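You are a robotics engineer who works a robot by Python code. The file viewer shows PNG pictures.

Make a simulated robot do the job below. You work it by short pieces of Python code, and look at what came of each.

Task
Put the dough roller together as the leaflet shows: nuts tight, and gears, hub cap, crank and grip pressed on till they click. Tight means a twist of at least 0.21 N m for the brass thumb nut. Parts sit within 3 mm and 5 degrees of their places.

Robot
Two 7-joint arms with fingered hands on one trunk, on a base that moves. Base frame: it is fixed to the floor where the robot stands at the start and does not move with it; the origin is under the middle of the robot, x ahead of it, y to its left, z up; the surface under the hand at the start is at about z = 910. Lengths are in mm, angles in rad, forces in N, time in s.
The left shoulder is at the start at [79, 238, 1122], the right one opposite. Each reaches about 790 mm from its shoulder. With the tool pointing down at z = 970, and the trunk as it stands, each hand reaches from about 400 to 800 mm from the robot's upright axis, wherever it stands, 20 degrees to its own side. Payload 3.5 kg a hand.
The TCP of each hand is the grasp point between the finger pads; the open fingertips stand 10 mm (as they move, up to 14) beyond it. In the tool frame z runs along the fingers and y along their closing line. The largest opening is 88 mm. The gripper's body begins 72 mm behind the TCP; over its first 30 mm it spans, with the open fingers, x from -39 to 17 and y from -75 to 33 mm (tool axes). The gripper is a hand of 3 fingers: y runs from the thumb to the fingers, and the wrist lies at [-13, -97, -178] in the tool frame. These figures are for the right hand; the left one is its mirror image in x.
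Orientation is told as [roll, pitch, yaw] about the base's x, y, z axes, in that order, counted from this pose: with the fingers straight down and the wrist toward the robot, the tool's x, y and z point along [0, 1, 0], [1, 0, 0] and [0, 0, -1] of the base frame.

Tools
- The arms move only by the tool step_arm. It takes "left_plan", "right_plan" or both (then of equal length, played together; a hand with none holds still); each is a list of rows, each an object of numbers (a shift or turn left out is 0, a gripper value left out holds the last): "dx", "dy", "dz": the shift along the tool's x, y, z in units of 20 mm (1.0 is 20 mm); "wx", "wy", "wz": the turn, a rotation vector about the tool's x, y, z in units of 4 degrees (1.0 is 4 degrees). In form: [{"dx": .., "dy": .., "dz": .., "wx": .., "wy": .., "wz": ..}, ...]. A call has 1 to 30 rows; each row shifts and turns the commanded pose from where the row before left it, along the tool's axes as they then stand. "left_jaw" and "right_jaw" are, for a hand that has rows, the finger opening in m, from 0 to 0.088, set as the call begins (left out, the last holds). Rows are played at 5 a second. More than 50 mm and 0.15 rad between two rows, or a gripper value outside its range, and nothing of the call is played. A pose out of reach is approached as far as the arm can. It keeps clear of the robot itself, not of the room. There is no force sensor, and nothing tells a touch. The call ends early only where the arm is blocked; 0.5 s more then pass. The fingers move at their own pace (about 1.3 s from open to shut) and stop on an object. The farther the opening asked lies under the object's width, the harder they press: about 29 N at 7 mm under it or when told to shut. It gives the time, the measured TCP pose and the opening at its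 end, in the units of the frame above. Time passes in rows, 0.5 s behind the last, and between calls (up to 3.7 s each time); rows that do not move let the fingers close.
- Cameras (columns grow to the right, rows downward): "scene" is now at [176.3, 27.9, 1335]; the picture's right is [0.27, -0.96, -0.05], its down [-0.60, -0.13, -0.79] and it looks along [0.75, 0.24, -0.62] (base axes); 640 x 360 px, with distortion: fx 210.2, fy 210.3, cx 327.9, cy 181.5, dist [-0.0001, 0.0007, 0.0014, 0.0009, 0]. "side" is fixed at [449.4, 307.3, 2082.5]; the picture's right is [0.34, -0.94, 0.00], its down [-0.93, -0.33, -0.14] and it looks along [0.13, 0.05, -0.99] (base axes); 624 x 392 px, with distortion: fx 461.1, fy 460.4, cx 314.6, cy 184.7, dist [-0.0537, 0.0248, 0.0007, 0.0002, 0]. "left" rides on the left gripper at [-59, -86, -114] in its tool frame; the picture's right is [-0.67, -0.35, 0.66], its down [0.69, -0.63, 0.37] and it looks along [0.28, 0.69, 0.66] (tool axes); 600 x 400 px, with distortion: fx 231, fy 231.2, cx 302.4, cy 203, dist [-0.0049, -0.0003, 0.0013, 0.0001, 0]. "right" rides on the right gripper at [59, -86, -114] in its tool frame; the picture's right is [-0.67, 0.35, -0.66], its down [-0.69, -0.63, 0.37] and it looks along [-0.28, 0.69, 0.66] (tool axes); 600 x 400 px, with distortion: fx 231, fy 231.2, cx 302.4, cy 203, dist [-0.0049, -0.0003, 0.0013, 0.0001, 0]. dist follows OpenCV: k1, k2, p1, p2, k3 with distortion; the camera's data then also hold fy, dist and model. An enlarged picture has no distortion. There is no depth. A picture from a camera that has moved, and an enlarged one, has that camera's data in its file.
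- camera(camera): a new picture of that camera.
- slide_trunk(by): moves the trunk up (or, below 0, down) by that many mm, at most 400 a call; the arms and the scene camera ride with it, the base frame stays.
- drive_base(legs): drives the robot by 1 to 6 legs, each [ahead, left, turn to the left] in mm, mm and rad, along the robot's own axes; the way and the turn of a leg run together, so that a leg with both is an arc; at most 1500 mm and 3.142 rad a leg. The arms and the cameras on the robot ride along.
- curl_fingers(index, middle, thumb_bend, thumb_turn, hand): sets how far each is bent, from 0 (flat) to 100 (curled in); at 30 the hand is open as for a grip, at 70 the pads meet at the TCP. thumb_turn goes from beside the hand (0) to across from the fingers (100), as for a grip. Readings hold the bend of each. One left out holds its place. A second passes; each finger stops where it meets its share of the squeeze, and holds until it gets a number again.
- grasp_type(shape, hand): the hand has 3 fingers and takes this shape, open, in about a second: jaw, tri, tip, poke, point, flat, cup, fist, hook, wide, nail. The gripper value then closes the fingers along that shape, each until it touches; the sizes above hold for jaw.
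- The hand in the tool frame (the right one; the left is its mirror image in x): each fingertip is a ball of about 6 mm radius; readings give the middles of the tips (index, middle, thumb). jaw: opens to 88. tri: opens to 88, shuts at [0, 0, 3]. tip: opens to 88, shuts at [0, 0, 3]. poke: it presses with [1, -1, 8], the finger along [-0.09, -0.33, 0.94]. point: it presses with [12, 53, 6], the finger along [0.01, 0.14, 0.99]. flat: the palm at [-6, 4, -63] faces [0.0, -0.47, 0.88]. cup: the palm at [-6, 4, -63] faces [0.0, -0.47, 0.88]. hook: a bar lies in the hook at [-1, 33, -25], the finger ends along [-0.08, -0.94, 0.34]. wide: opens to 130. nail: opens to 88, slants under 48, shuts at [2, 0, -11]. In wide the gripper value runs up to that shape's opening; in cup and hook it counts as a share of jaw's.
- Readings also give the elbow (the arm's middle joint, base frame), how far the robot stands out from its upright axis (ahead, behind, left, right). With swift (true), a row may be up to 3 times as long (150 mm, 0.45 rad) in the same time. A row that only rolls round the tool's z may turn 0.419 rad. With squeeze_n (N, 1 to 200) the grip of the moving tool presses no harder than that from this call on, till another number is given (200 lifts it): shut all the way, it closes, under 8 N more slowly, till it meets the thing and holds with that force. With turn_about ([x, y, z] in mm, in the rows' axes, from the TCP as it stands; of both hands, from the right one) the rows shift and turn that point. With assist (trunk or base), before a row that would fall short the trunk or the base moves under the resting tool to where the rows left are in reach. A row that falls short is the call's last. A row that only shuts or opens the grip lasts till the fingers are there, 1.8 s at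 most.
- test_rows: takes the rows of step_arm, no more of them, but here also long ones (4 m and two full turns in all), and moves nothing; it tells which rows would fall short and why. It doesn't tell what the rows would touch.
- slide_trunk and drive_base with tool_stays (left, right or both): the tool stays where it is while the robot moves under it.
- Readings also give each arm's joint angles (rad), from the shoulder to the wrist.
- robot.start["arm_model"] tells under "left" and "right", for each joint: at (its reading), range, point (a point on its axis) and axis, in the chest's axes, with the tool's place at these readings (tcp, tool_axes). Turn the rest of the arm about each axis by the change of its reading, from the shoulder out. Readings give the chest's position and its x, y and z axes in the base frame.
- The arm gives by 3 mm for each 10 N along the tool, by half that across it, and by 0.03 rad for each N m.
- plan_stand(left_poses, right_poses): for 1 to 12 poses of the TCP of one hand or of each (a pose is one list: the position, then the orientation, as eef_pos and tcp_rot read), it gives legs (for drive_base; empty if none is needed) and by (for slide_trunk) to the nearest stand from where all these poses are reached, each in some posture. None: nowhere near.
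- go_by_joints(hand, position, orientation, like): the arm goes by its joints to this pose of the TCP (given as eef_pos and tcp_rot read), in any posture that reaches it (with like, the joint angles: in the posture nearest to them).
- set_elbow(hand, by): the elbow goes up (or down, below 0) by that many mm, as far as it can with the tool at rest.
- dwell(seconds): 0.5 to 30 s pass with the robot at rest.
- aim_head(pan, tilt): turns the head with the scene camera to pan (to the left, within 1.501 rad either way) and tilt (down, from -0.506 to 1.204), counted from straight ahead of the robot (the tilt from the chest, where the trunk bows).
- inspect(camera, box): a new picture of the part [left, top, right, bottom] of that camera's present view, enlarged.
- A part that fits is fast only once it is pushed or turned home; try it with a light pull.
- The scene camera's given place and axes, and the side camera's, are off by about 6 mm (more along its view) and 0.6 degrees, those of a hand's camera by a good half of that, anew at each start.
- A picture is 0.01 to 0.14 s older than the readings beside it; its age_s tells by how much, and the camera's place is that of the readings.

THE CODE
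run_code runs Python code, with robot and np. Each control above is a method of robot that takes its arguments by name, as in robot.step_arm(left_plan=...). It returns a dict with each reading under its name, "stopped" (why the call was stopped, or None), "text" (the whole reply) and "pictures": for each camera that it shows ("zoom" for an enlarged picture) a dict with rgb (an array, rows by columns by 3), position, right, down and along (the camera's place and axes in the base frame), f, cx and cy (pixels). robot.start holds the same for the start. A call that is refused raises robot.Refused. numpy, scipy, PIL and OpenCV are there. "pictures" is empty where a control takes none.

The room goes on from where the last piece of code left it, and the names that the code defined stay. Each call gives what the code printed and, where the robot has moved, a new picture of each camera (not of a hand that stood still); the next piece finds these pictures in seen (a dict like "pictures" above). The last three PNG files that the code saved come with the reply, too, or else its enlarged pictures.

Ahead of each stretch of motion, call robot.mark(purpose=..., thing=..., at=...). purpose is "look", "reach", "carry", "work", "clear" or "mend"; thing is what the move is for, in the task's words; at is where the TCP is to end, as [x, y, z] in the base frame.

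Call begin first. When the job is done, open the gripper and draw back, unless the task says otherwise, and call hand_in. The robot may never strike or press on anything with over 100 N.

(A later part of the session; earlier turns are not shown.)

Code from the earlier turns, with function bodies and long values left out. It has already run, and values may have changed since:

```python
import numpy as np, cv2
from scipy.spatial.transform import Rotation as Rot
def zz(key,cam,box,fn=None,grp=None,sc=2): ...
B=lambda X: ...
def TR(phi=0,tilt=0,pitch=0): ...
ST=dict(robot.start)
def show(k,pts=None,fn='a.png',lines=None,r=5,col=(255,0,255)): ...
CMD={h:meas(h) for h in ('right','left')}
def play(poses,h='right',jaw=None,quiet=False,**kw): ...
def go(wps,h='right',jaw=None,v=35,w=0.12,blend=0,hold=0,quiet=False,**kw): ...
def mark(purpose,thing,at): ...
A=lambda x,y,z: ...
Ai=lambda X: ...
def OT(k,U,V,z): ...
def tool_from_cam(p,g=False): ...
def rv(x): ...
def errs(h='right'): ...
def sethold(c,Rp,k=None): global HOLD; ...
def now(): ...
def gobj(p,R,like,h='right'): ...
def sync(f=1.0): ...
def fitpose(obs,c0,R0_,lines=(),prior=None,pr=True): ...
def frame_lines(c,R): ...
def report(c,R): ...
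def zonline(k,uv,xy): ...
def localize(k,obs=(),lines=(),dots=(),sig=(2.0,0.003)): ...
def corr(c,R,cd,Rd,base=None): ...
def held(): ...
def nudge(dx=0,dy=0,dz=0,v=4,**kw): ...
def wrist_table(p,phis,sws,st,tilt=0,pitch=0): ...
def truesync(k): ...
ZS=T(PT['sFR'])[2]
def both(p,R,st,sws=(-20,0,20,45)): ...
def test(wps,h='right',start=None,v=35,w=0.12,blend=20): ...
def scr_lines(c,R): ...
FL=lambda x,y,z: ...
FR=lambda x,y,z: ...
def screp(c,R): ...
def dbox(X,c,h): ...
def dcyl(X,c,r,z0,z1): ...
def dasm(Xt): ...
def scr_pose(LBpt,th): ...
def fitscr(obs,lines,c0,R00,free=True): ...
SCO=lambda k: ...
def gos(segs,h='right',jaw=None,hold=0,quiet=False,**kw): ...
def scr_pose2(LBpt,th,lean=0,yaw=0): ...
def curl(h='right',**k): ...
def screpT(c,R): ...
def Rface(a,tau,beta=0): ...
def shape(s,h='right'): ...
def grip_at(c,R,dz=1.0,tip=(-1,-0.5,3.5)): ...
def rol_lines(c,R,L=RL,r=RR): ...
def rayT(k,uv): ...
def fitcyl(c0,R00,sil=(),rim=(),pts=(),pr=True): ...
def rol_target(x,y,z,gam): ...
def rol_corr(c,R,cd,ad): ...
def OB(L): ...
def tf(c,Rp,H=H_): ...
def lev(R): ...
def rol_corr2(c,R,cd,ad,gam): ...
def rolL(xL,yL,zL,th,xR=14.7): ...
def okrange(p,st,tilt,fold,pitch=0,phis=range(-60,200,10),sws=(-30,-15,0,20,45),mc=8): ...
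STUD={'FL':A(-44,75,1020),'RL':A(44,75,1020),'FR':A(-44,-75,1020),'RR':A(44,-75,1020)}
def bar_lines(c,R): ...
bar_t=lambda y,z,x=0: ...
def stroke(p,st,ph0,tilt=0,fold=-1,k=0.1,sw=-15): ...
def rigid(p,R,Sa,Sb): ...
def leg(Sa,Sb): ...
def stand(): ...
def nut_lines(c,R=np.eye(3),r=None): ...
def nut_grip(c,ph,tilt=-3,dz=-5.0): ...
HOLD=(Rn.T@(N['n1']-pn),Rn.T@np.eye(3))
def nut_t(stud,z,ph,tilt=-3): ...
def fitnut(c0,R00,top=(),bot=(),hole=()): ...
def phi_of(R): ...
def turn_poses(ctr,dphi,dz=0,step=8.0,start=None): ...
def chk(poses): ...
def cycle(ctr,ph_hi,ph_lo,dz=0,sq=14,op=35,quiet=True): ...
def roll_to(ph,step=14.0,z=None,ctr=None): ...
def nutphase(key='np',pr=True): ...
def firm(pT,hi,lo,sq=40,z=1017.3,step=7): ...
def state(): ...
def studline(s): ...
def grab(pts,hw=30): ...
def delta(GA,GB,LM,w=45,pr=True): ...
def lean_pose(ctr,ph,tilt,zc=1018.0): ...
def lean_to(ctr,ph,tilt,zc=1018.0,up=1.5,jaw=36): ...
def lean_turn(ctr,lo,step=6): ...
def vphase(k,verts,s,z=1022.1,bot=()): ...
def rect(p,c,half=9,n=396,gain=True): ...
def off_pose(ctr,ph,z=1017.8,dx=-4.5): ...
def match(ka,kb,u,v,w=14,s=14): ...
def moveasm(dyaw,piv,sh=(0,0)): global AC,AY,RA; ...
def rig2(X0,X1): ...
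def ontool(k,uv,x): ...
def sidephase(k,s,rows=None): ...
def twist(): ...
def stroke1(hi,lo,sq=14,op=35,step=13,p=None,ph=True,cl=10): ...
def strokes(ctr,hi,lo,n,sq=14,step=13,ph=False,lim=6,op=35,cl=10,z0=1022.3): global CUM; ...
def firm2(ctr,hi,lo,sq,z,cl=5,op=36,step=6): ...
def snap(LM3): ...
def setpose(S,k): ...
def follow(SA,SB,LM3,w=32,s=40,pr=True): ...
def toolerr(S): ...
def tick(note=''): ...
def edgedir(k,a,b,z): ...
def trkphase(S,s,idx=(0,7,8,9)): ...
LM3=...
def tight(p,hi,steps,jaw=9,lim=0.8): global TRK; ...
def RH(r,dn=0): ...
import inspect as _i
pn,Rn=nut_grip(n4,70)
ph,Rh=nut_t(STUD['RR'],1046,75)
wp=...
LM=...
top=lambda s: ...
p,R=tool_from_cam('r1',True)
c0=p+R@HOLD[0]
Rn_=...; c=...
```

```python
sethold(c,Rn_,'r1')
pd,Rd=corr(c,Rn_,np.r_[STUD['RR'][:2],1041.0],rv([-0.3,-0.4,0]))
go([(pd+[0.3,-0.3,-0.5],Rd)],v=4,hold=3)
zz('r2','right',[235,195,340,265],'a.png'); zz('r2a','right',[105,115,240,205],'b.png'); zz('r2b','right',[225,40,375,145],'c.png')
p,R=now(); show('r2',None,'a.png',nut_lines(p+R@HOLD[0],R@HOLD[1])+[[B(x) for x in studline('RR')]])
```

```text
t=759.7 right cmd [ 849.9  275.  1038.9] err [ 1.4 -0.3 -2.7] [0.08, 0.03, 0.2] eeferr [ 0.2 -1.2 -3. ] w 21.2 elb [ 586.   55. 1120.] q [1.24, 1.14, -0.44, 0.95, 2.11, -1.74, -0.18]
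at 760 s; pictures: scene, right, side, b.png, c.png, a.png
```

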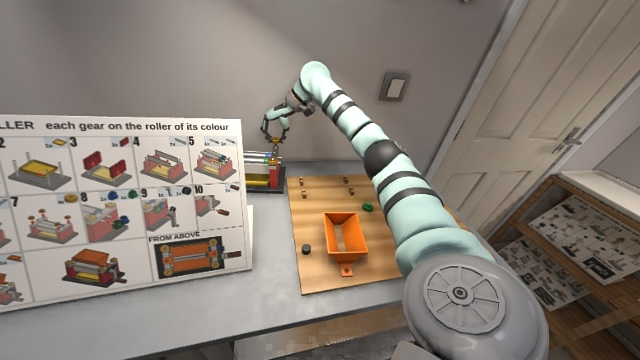

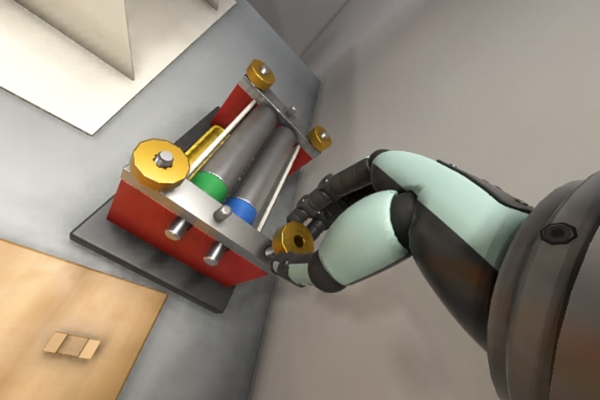

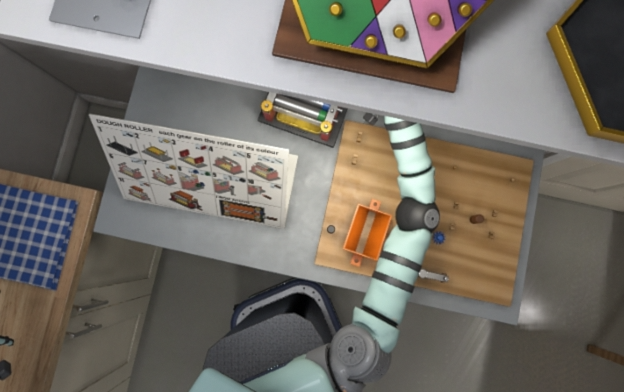

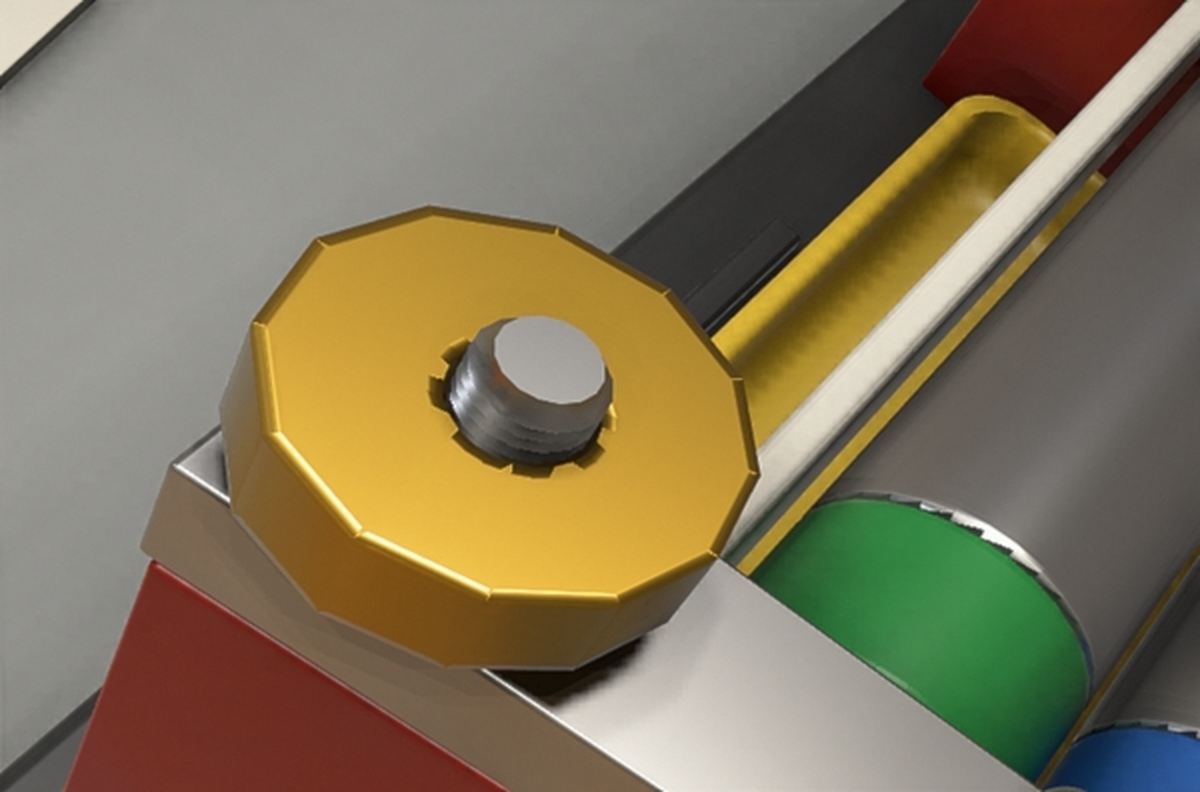

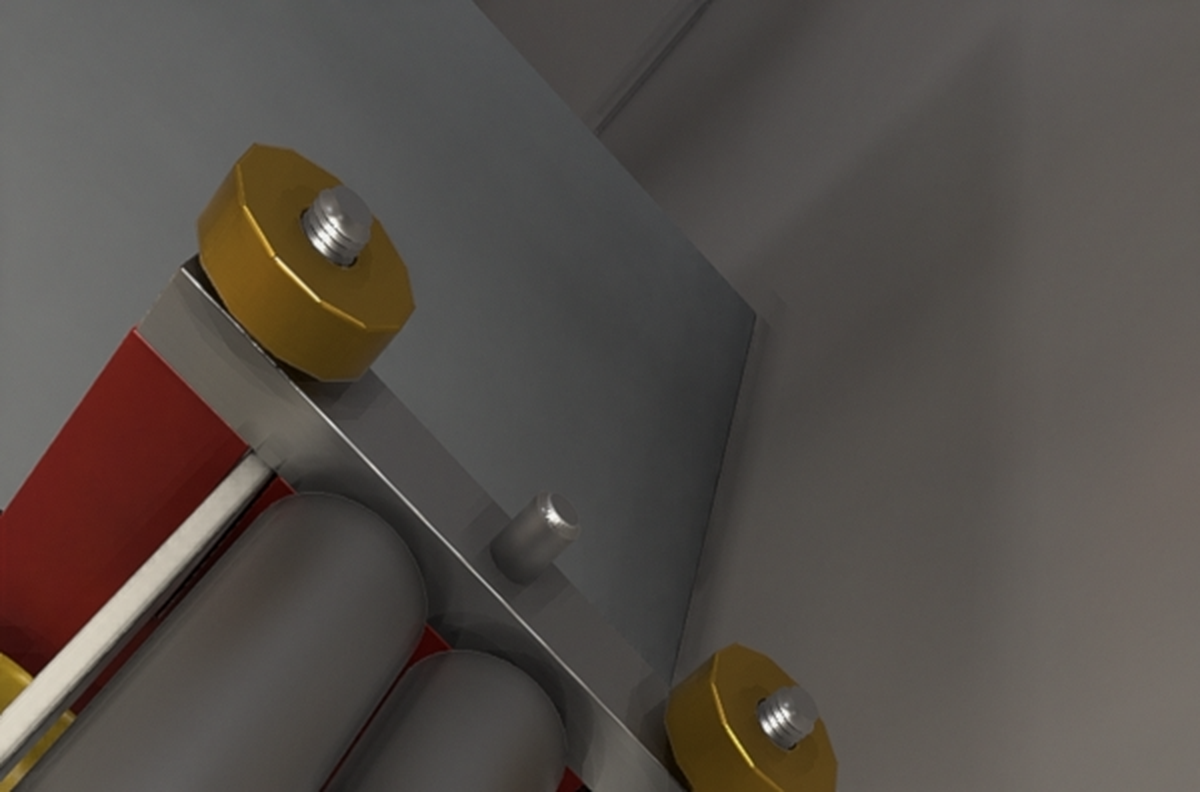

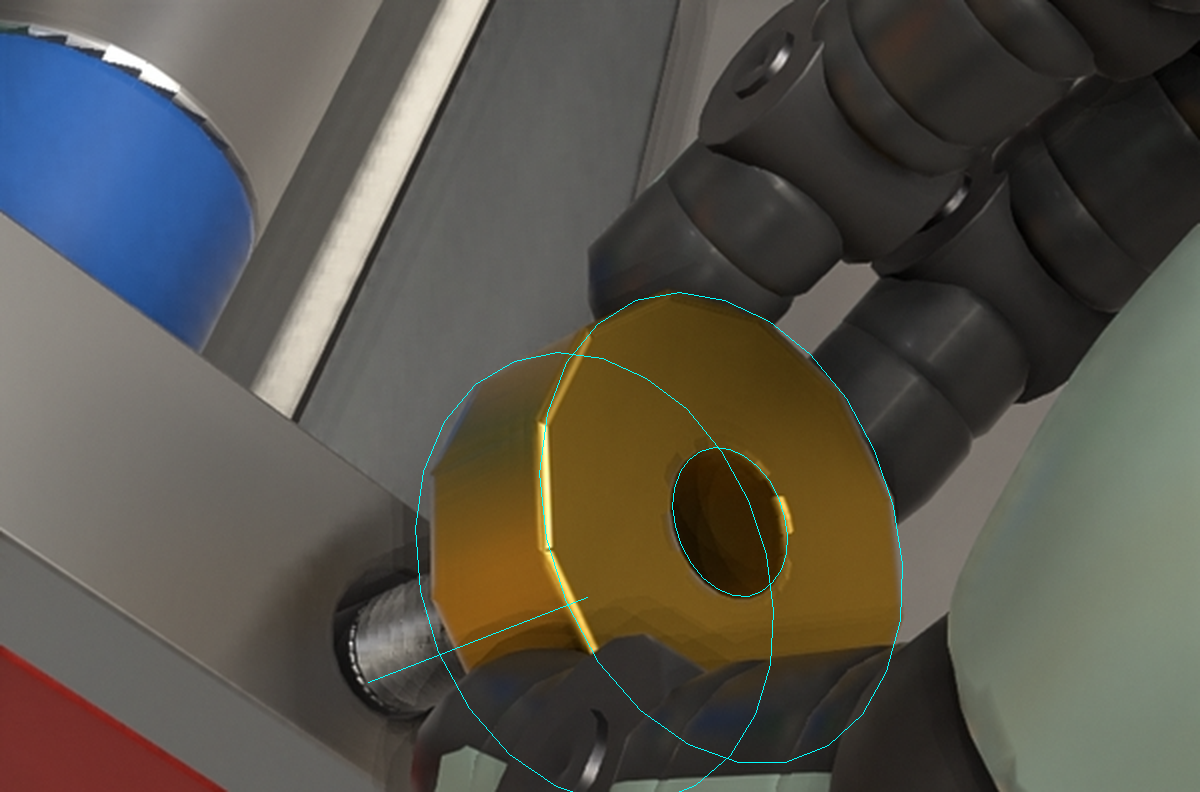

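```python
localize('r2',obs=[('r2a',(550,360),top('FR')),('r2b',(352,207),top('FL')),('r2b',(802,705),top('RL'))],lines=[('r2',(392,647),*studline('RR')),('r2',(440,631),*studline('RR'))],sig=(3,0.006))
p,R=tool_from_cam('r2',True); c=p+R@HOLD[0]; Rn_=R@HOLD[1]
print(c-top('RR'), c+Rn_@[0,0,-10.5]-top('RR'), np.degrees(Rot.from_matrix(Rn_).as_rotvec()))
```

```text
loc [ 0.2 -1.5 -0.3] [-0.1, -0.17, 0.14] res [-0.  0.  0.  0. -0. -1. -1.  1.]
[ 0.6  0.1 12.1] [0.7 0.1 1.6] [ 0.2 -0.4  0. ]
at 760 s; pictures: none, as the robot has not moved
```

```python
p,R=CMD['right']
play([(p+[-0.5,0,-z],R) for z in (1,3,5.5,8,10.5,12.5,13.5,13.5)])
zz('r3','right',[235,195,340,265],'a.png')
p,R=now(); show('r3',None,'a.png',nut_lines(p+R@HOLD[0],R@HOLD[1])+[[B(x) for x in studline('RR')]]); print(ST['right_fingertips'],p+R@HOLD[0])
```

```text
t=761.5 right cmd [ 849.4  275.  1025.4] err [ 0.1 -0.1 -1.5] [0.05, -0.02, 0.13] eeferr [-1.  -3.3 -1.9] w 20.5 elb [ 588.   49. 1114.] q [1.2, 1.14, -0.43, 0.97, 2.1, -1.7, -0.18] 
[[5.0, 17.3, 1.9], [-9.3, 17.2, 3.4], [0.2, -17.2, 2.7]] [ 850.5  275.8 1027.5]
at 761 s; pictures: scene, right, side, a.png
```

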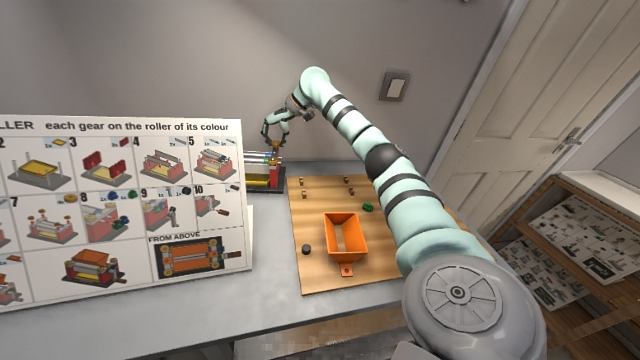

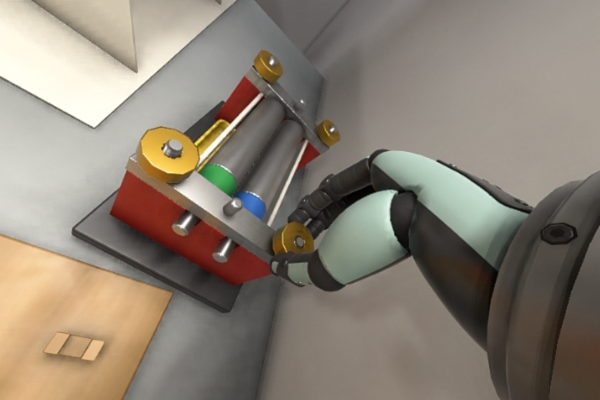

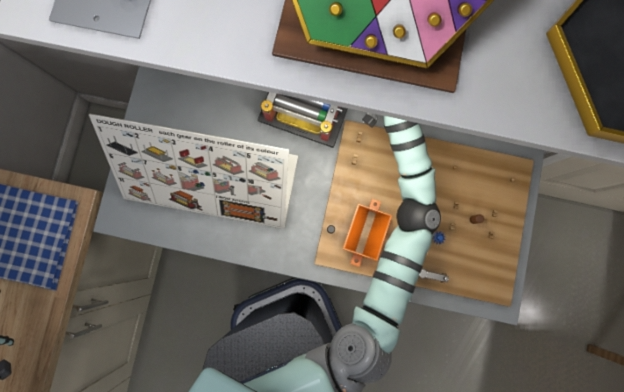

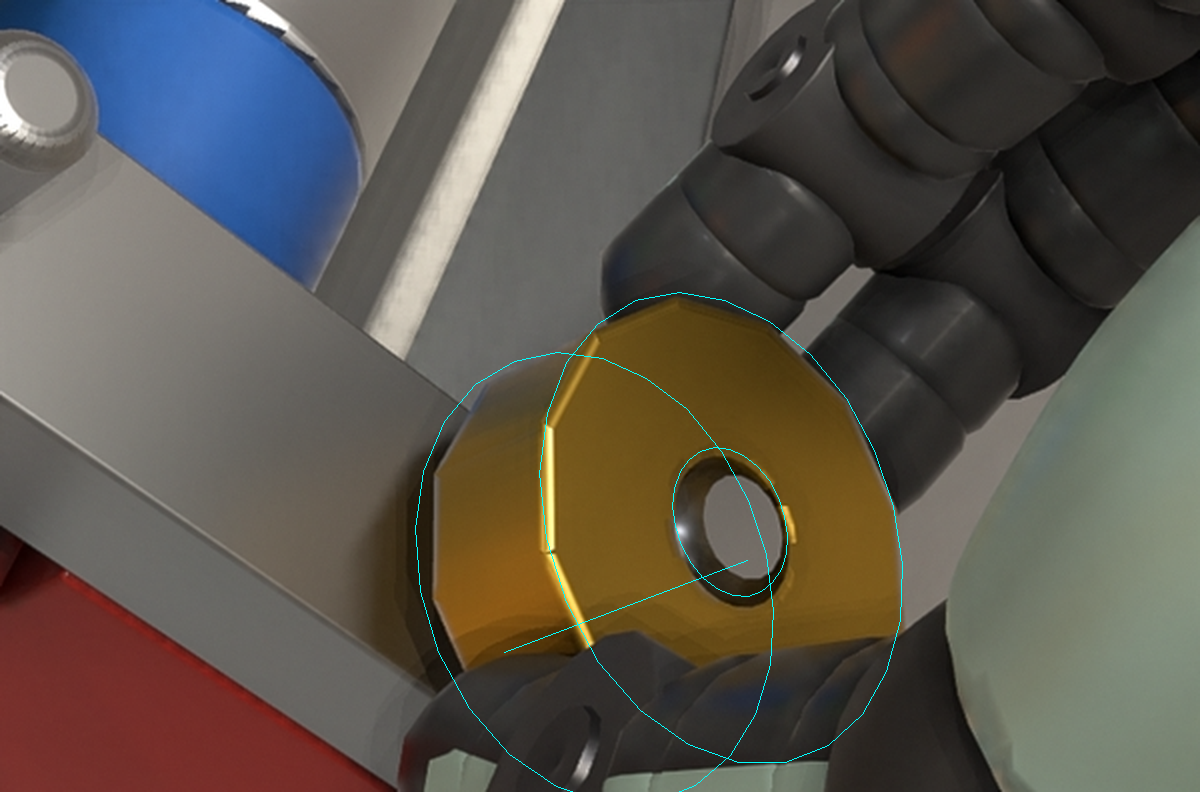

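```python
mark('work','brass thumb nut',CMD['right'][0])
ctr=np.array([850.5,275.8]); ps=turn_poses(ctr,-125,dz=-2.2); chk(ps); print(len(ps))
play(ps); print(ST['right_fingertips'],twist()); nutphase()
zz('r4','right',[235,195,340,265],'a.png')
```

```text
every row is in reach | clr 22 e 0.0 [1.57, 1.0, -1.1, 1.02, 1.78, -2.38, 2.58]
17
t=765.1 right cmd [ 850.4  277.1 1023.2] err [ 2.1 -0.1 -0.2] [-0.52, -0.18, 0.17] eeferr [ 0.6 -0.   1.1] w 21.1 elb [ 593.  128. 1149.] q [1.52, 1.0, -0.99, 1.05, 1.76, -2.46, 2.61] 
[[4.9, 17.6, 2.9], [-10.5, 17.5, 3.6], [0.0, -15.9, 1.9]] -1.4
   nut: world phase 24.2 tool phase 14.1 in tool [-1.7  3.1 -2.2] med res 1.1
at 765 s; pictures: scene, right, side, a.png
```

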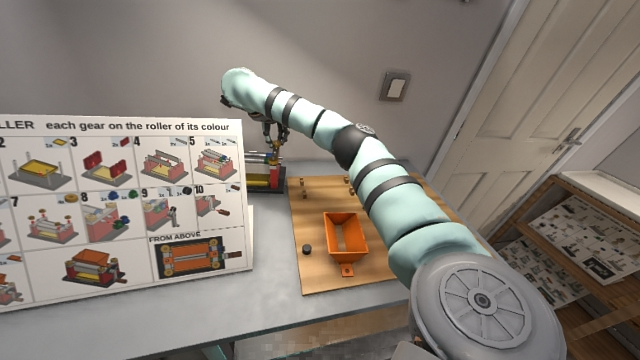

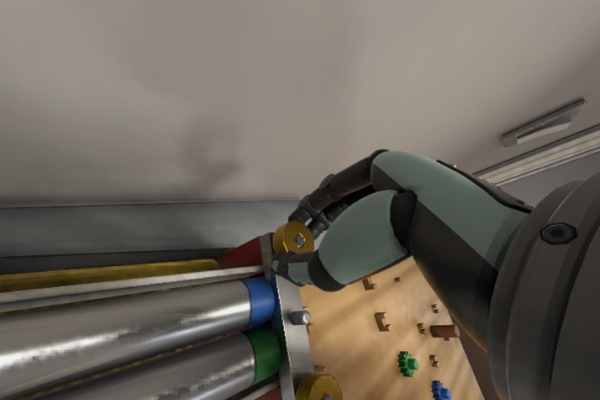

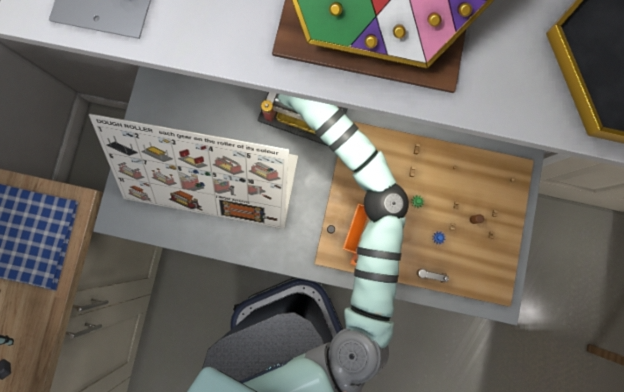

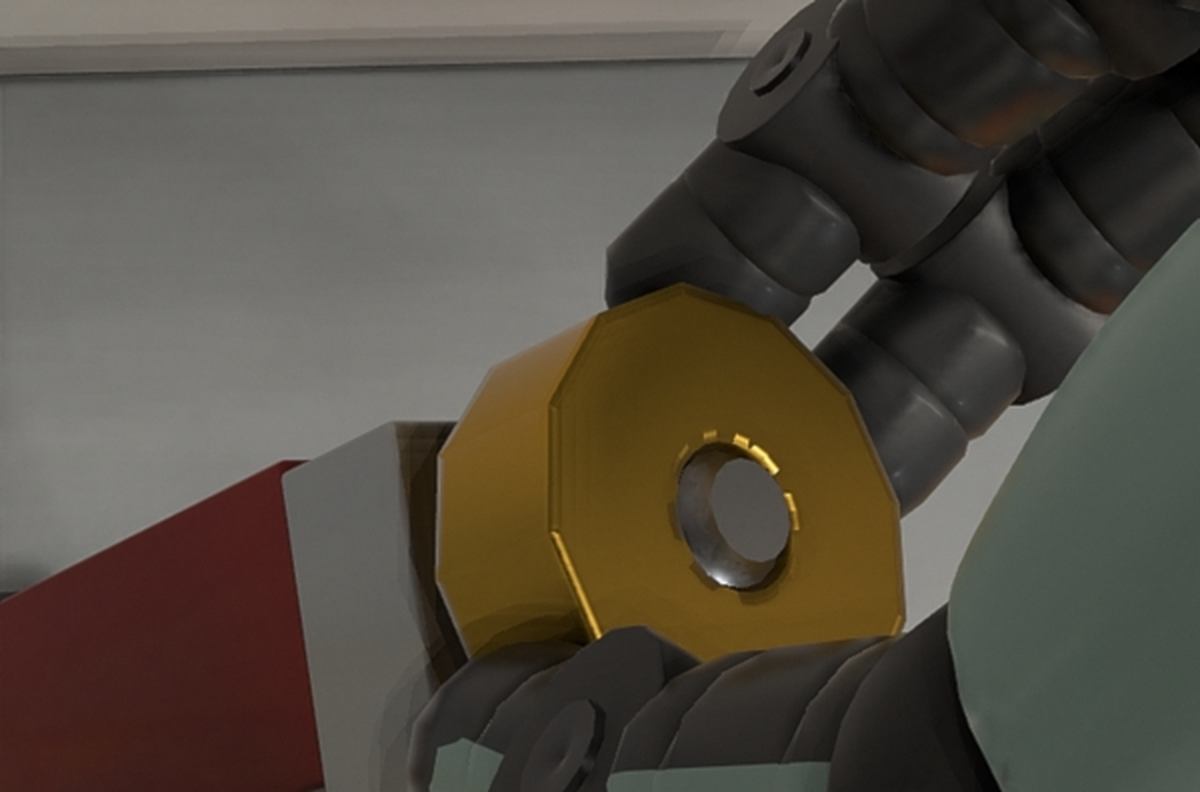

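```python
CUM=125; ctr=np.array([850.4,275.4])
strokes(ctr,76,-50,3,z0=1022.8,ph=True)
zz('r5','right',[235,195,340,265],'a.png')
```

```text
772.1 21.9 [[4.8, 17.6, 3.2], [-8.9, 16.7, 2.3], [2.4, -16.6, 2.0]] tw -4.2 [ 1.9 -0.7 -0.2] [-0.5 -0.5  0.1]
   nut: world phase 18.4 tool phase 8.3 in tool [-0.8  2.4 -3.2] med res 1.7
779.7 22.7 [[4.7, 16.2, 2.7], [-9.3, 15.2, 2.7], [0.9, -17.0, 2.3]] tw -2.1 [ 1.7 -1.6 -0.6] [-0.5 -0.  -0.1]
   nut: world phase 17.7 tool phase 7.7 in tool [-0.2  1.9 -3.5] med res 1.3
786.4 22.2 [[5.7, 17.1, 2.8], [-9.0, 15.3, 1.6], [1.7, -16.2, 2.0]] tw -2.4 [ 1.4 -1.6 -1. ] [-0.3 -0.2 -0.1]
   nut: world phase 15.8 tool phase 5.8 in tool [ 0.4  2.  -3.9] med res 2.5
cum 497
at 786 s; pictures: scene, side, a.png
```

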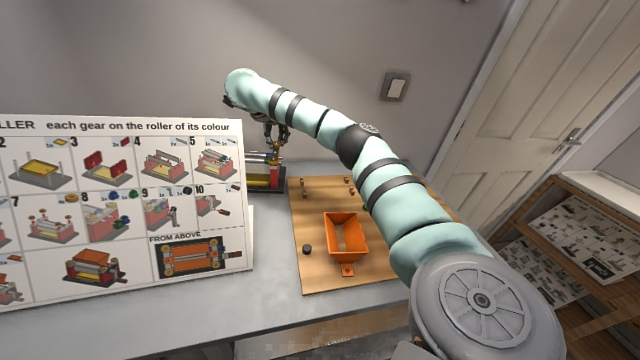

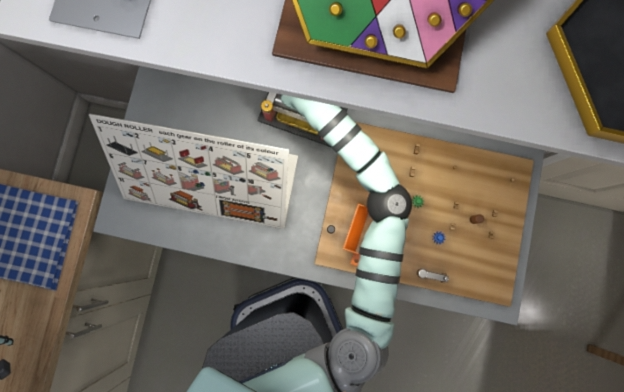

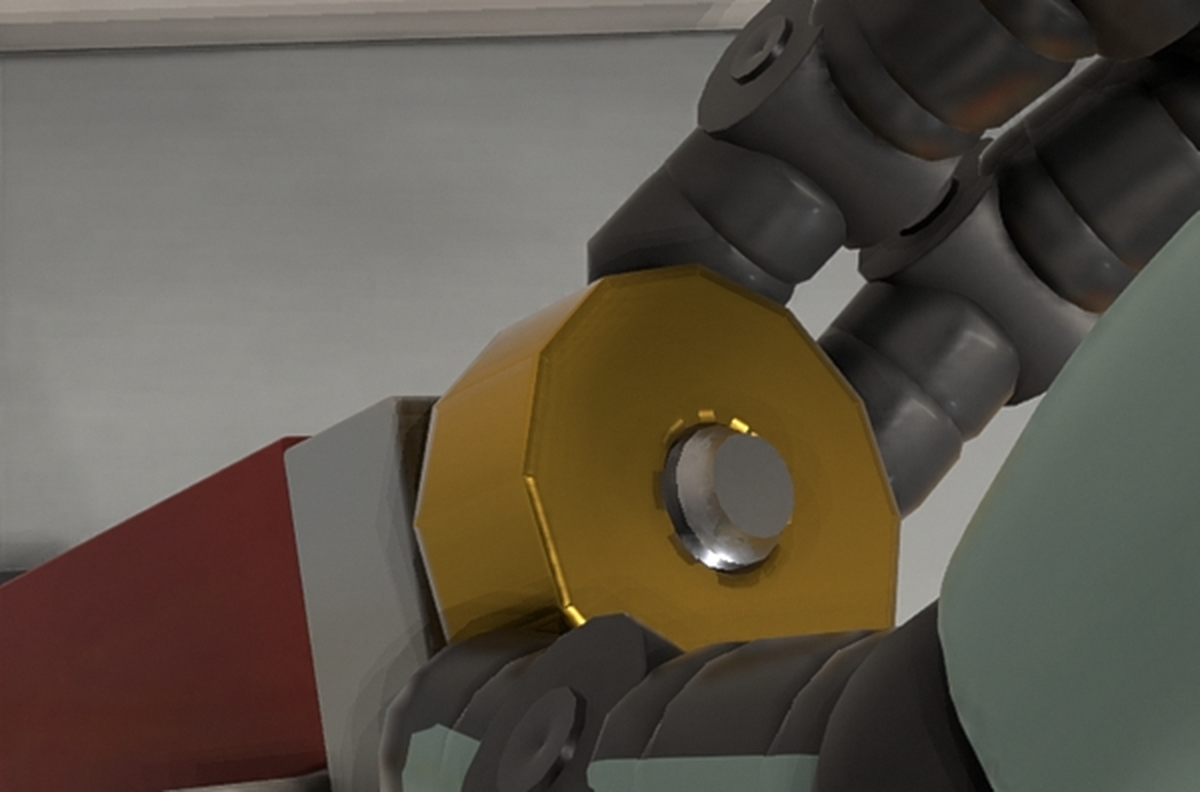

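```python
ctr=np.array([850.7,276.0])
strokes(ctr,76,-50,5,z0=1023.2,ph=True)
zz('r5','right',[235,195,340,265],'a.png')
```

```text
793.2 20.3 [[7.1, 16.5, 3.5], [-9.4, 17.1, 3.2], [1.3, -16.2, 2.0]] tw -0.8 [ 1.8  0.2 -1.3] [-0.3  0.   0.2]
   nut: world phase 17.8 tool phase 7.6 in tool [-1.4  2.3 -3.5] med res 1.5
800.0 20.0 [[5.4, 16.2, 2.8], [-10.0, 14.9, 3.6], [1.3, -17.0, 2.1]] tw -2.8 [ 1.  -1.4 -0.5] [-0.5 -0.1  0.1]
   nut: world phase 12.6 tool phase 2.5 in tool [-0.4  1.3 -3.7] med res 1.6
806.8 21.0 [[5.7, 17.0, 3.1], [-10.1, 17.6, 3.1], [-0.5, -15.6, 2.3]] tw 0.5 [ 1.8  0.2 -1. ] [-0.3 -0.1 -0.1]
   nut: world phase 15.7 tool phase 5.8 in tool [-0.9  2.4 -3.5] med res 1.4
813.6 22.0 [[7.5, 16.1, 2.8], [-9.2, 16.7, 3.5], [1.1, -16.1, 2.1]] tw 0.1 [ 1.7  0.5 -0.9] [-0.6 -0.4  0.2]
   nut: world phase 16.8 tool phase 6.5 in tool [-0.9  2.5 -3.2] med res 2.1
820.3 20.9 [[4.8, 17.0, 3.8], [-9.8, 15.7, 3.6], [1.1, -16.1, 2.0]] tw -2.8 [ 2.7 -1.3 -0.9] [-0.3 -0.4  0.5]
   nut: world phase 14.1 tool phase 3.6 in tool [-0.7  2.1 -3.1] med res 2.0
cum 1117
at 820 s; pictures: scene, side, a.png
```

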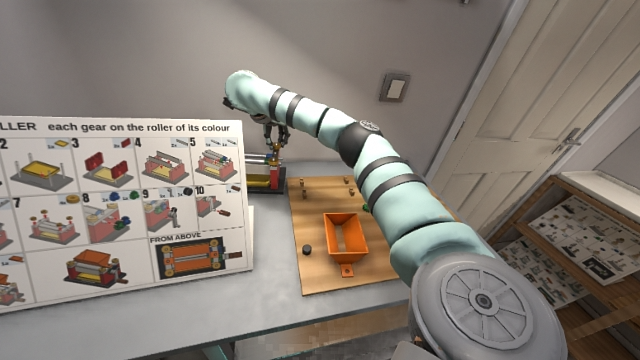

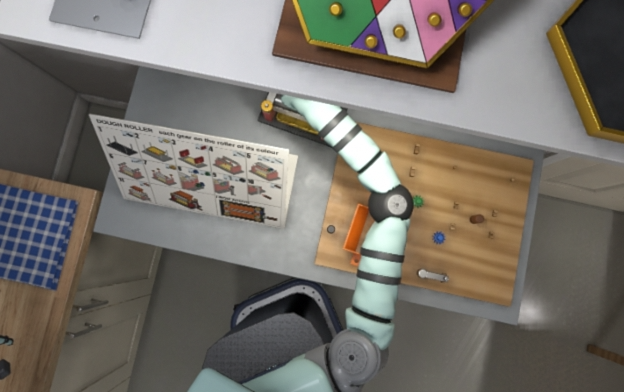

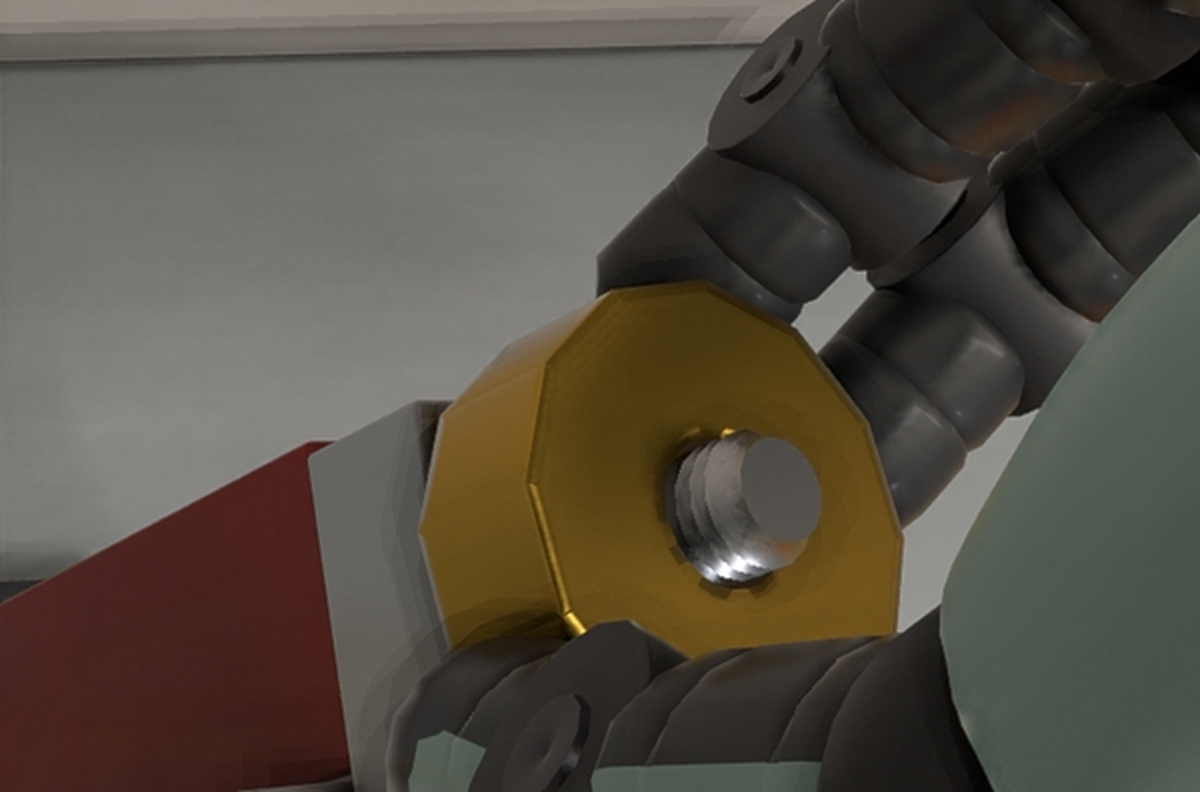

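```python
strokes(ctr,76,-50,1,z0=1023.2,ph=True)
zz('r6','right',[235,195,340,265],'a.png')
print(np.round(LM3,0).tolist())
```

```text
827.0 22.2 [[5.7, 17.4, 3.1], [-10.2, 16.7, 3.7], [1.0, -16.0, 1.8]] tw -2.2 [ 1.1 -0.6 -1.8] [-0.2  0.   0.2]
   nut: world phase 15.4 tool phase 5.2 in tool [-0.   2.4 -3.4] med res 1.4
cum 1241
[[785.0, 434.0, 1028.0], [872.0, 423.0, 1028.0], [700.0, 344.0, 912.0], [686.0, 767.0, 912.0], [687.0, 429.0, 912.0], [677.0, 690.0, 912.0], [768.0, 465.0, 928.0], [772.0, 428.0, 928.0], [768.0, 391.0, 928.0], [760.0, 331.0, 928.0], [778.0, 415.0, 942.0]]
at 827 s; pictures: scene, side, a.png
```

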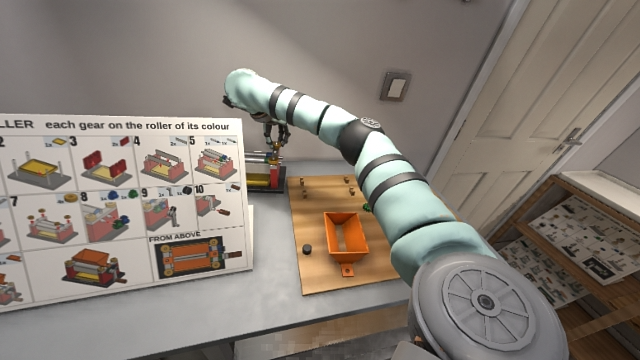

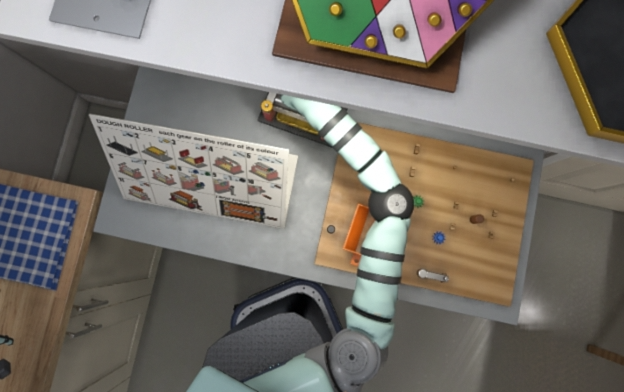

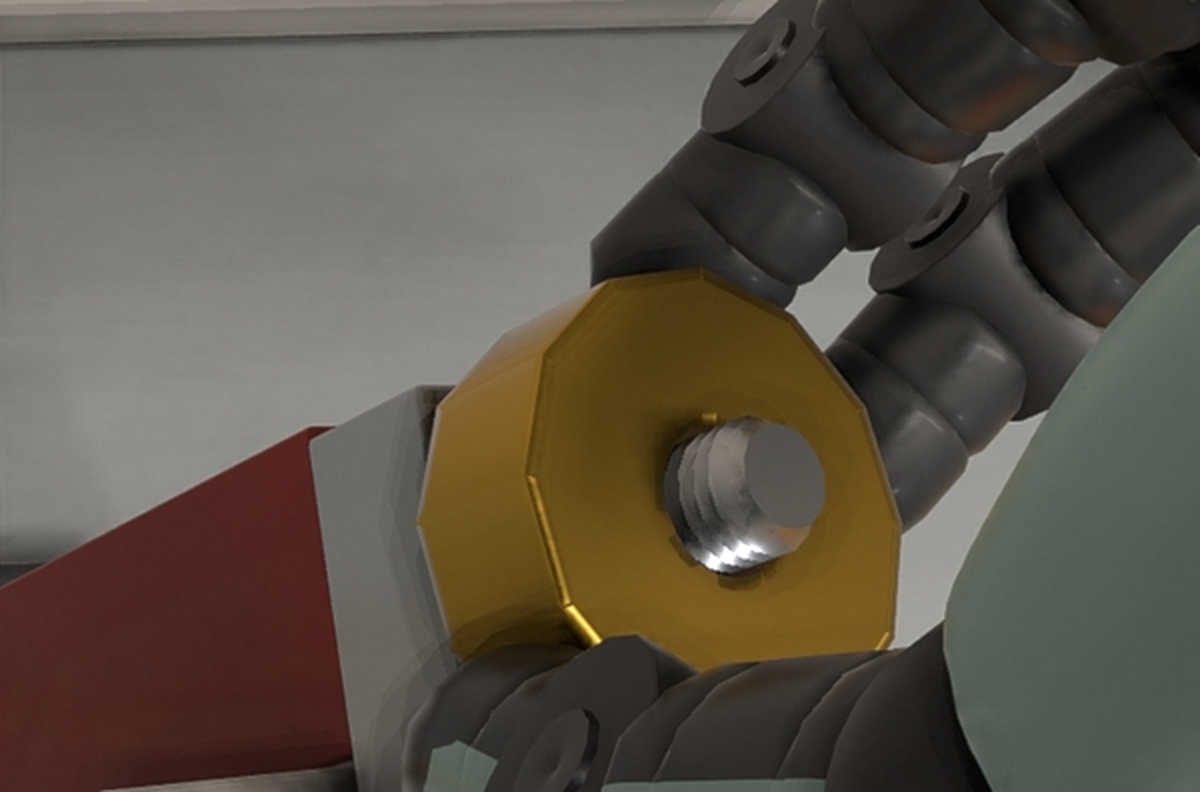

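```python
pz=np.array([ctr[0],ctr[1],1019.7])
stroke1(76,0,p=pz); ph0=nutphase(pr=False)[1] if 'pr' in _i.signature(nutphase).parameters else None
CUM+=74
def stage(a):
    play([(pz,TR(phi_of(CMD['right'][1])+(a-phi_of(CMD['right'][1]))*t,0)) for t in (0.5,1)],quiet=True)
    print(a,ST['right_gripper_width'],ST['right_fingertips'],'tw',twist(),errs()[0]); return nutphase()[1]
for a in (-16,-32,-48):
    ph1=stage(a); d=(ph1-ph0+15)%30-15; ph0=ph1; CUM+=16
    if d>4 or abs(twist())>6: print('seated',d); break
zz('r6','right',[235,195,340,265],'a.png')
```

```text
832.9 21.4 [[5.1, 16.5, 2.6], [-9.9, 15.9, 2.0], [-0.4, -17.2, 1.8]] tw -0.0 [ 0.3 -2.  -0.5] [-0.2 -0.3  0. ]
   nut: world phase 5.5 tool phase 5.5 in tool [-0.9  2.7 -2.6] med res 1.6
-16 21.0 [[6.0, 17.0, 2.8], [-9.9, 15.9, 2.0], [-0.4, -16.0, 1.0]] tw 0.8 [ 2.7 -1.3 -1. ]
   nut: world phase 20.6 tool phase 6.4 in tool [-0.9  2.6 -2.8] med res 1.7
-32 21.0 [[6.0, 17.0, 2.8], [-9.9, 15.9, 2.0], [-1.0, -16.6, 2.3]] tw 1.8 [ 1.7 -1.5 -0.1]
   nut: world phase 6.6 tool phase 8.5 in tool [-0.9  2.4 -3.1] med res 1.1
-48 20.9 [[6.0, 17.0, 2.8], [-9.9, 15.9, 2.0], [-2.3, -16.1, 1.6]] tw 4.1 [ 1.8 -0.4 -1.6]
   nut: world phase 25.0 tool phase 12.5 in tool [-1.3  2.3 -3. ] med res 1.0
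seated 4.026390103164779
at 836 s; pictures: scene, side, a.png
```

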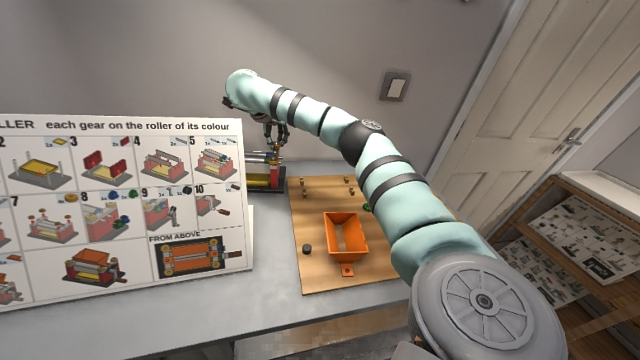

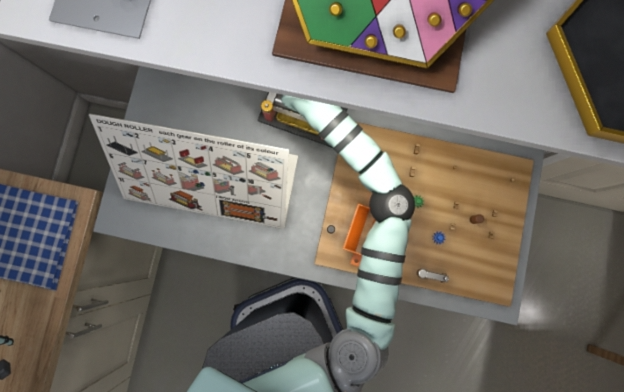

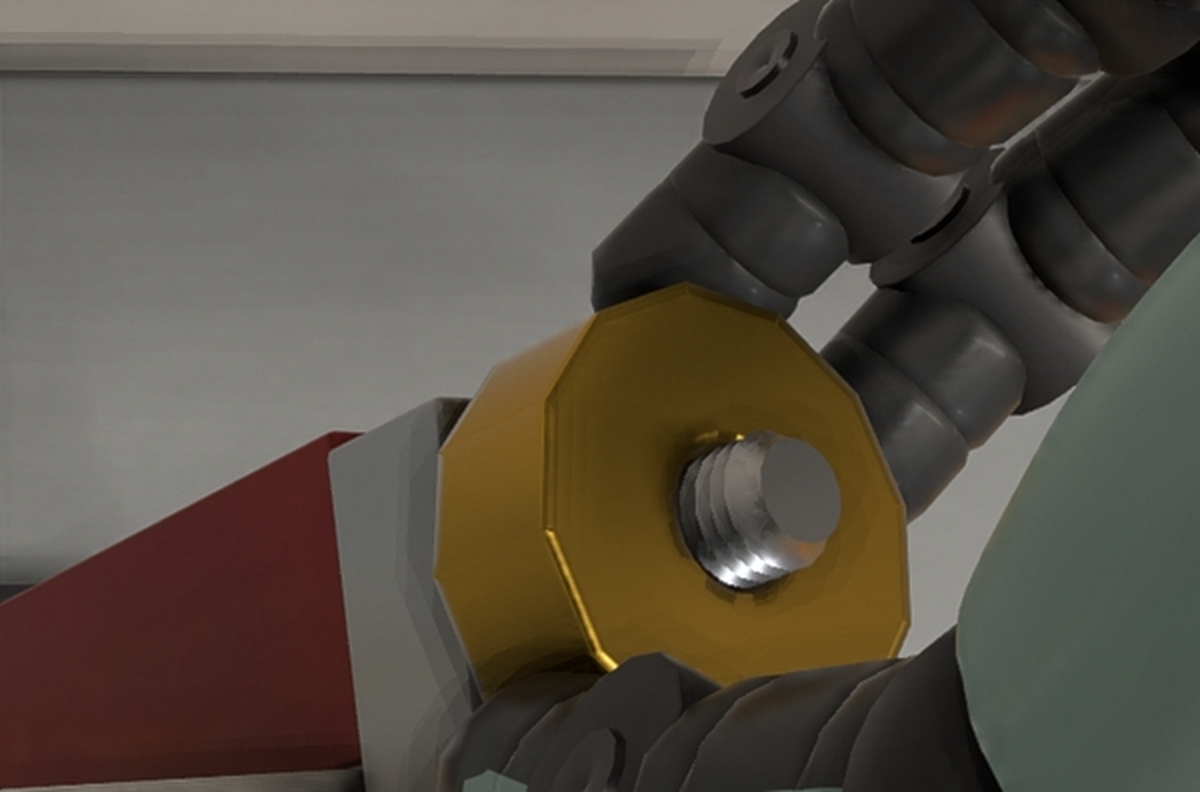

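```python
play([CMD['right']]+roll_to(78,18)+[(pz,TR(78,0))]*2,jaw=35); nutphase()
zz('t0','right',[0,0,600,400],'a.png')
LM3=[top('FL'),top('RL'),top('FR'),A(0.3,-75,1019.6),np.array([700,344,912.]),np.array([818,243,919.7]),A(-61,-105,927.6),A(61,-105,927.6),np.array([780,197,930.]),np.array([687,429,912.]),np.array([686,767,912.]),np.array([677,690,912.])]
show('t0',{str(i):B(x) for i,x in enumerate(LM3)},'a.png')
zz('t0a','right',[105,115,240,205],'b.png'); zz('t0b','right',[225,40,375,160],'c.png')
```

```text
t=839.5 right cmd [ 850.7  276.  1019.7] err [-0.1 -2.3 -1.2] [0.19, 0.13, 0.25] eeferr [-1.9 -1.3  0.1] w 35.7 elb [ 586.   54. 1124.] q [1.26, 1.15, -0.56, 0.89, 2.2, -1.7, -0.27] 
   nut: world phase 25.9 tool phase 7.6 in tool [-2.1  2.5 -2. ] med res 1.5
at 840 s; pictures: scene, right, side, a.png, b.png, c.png
```

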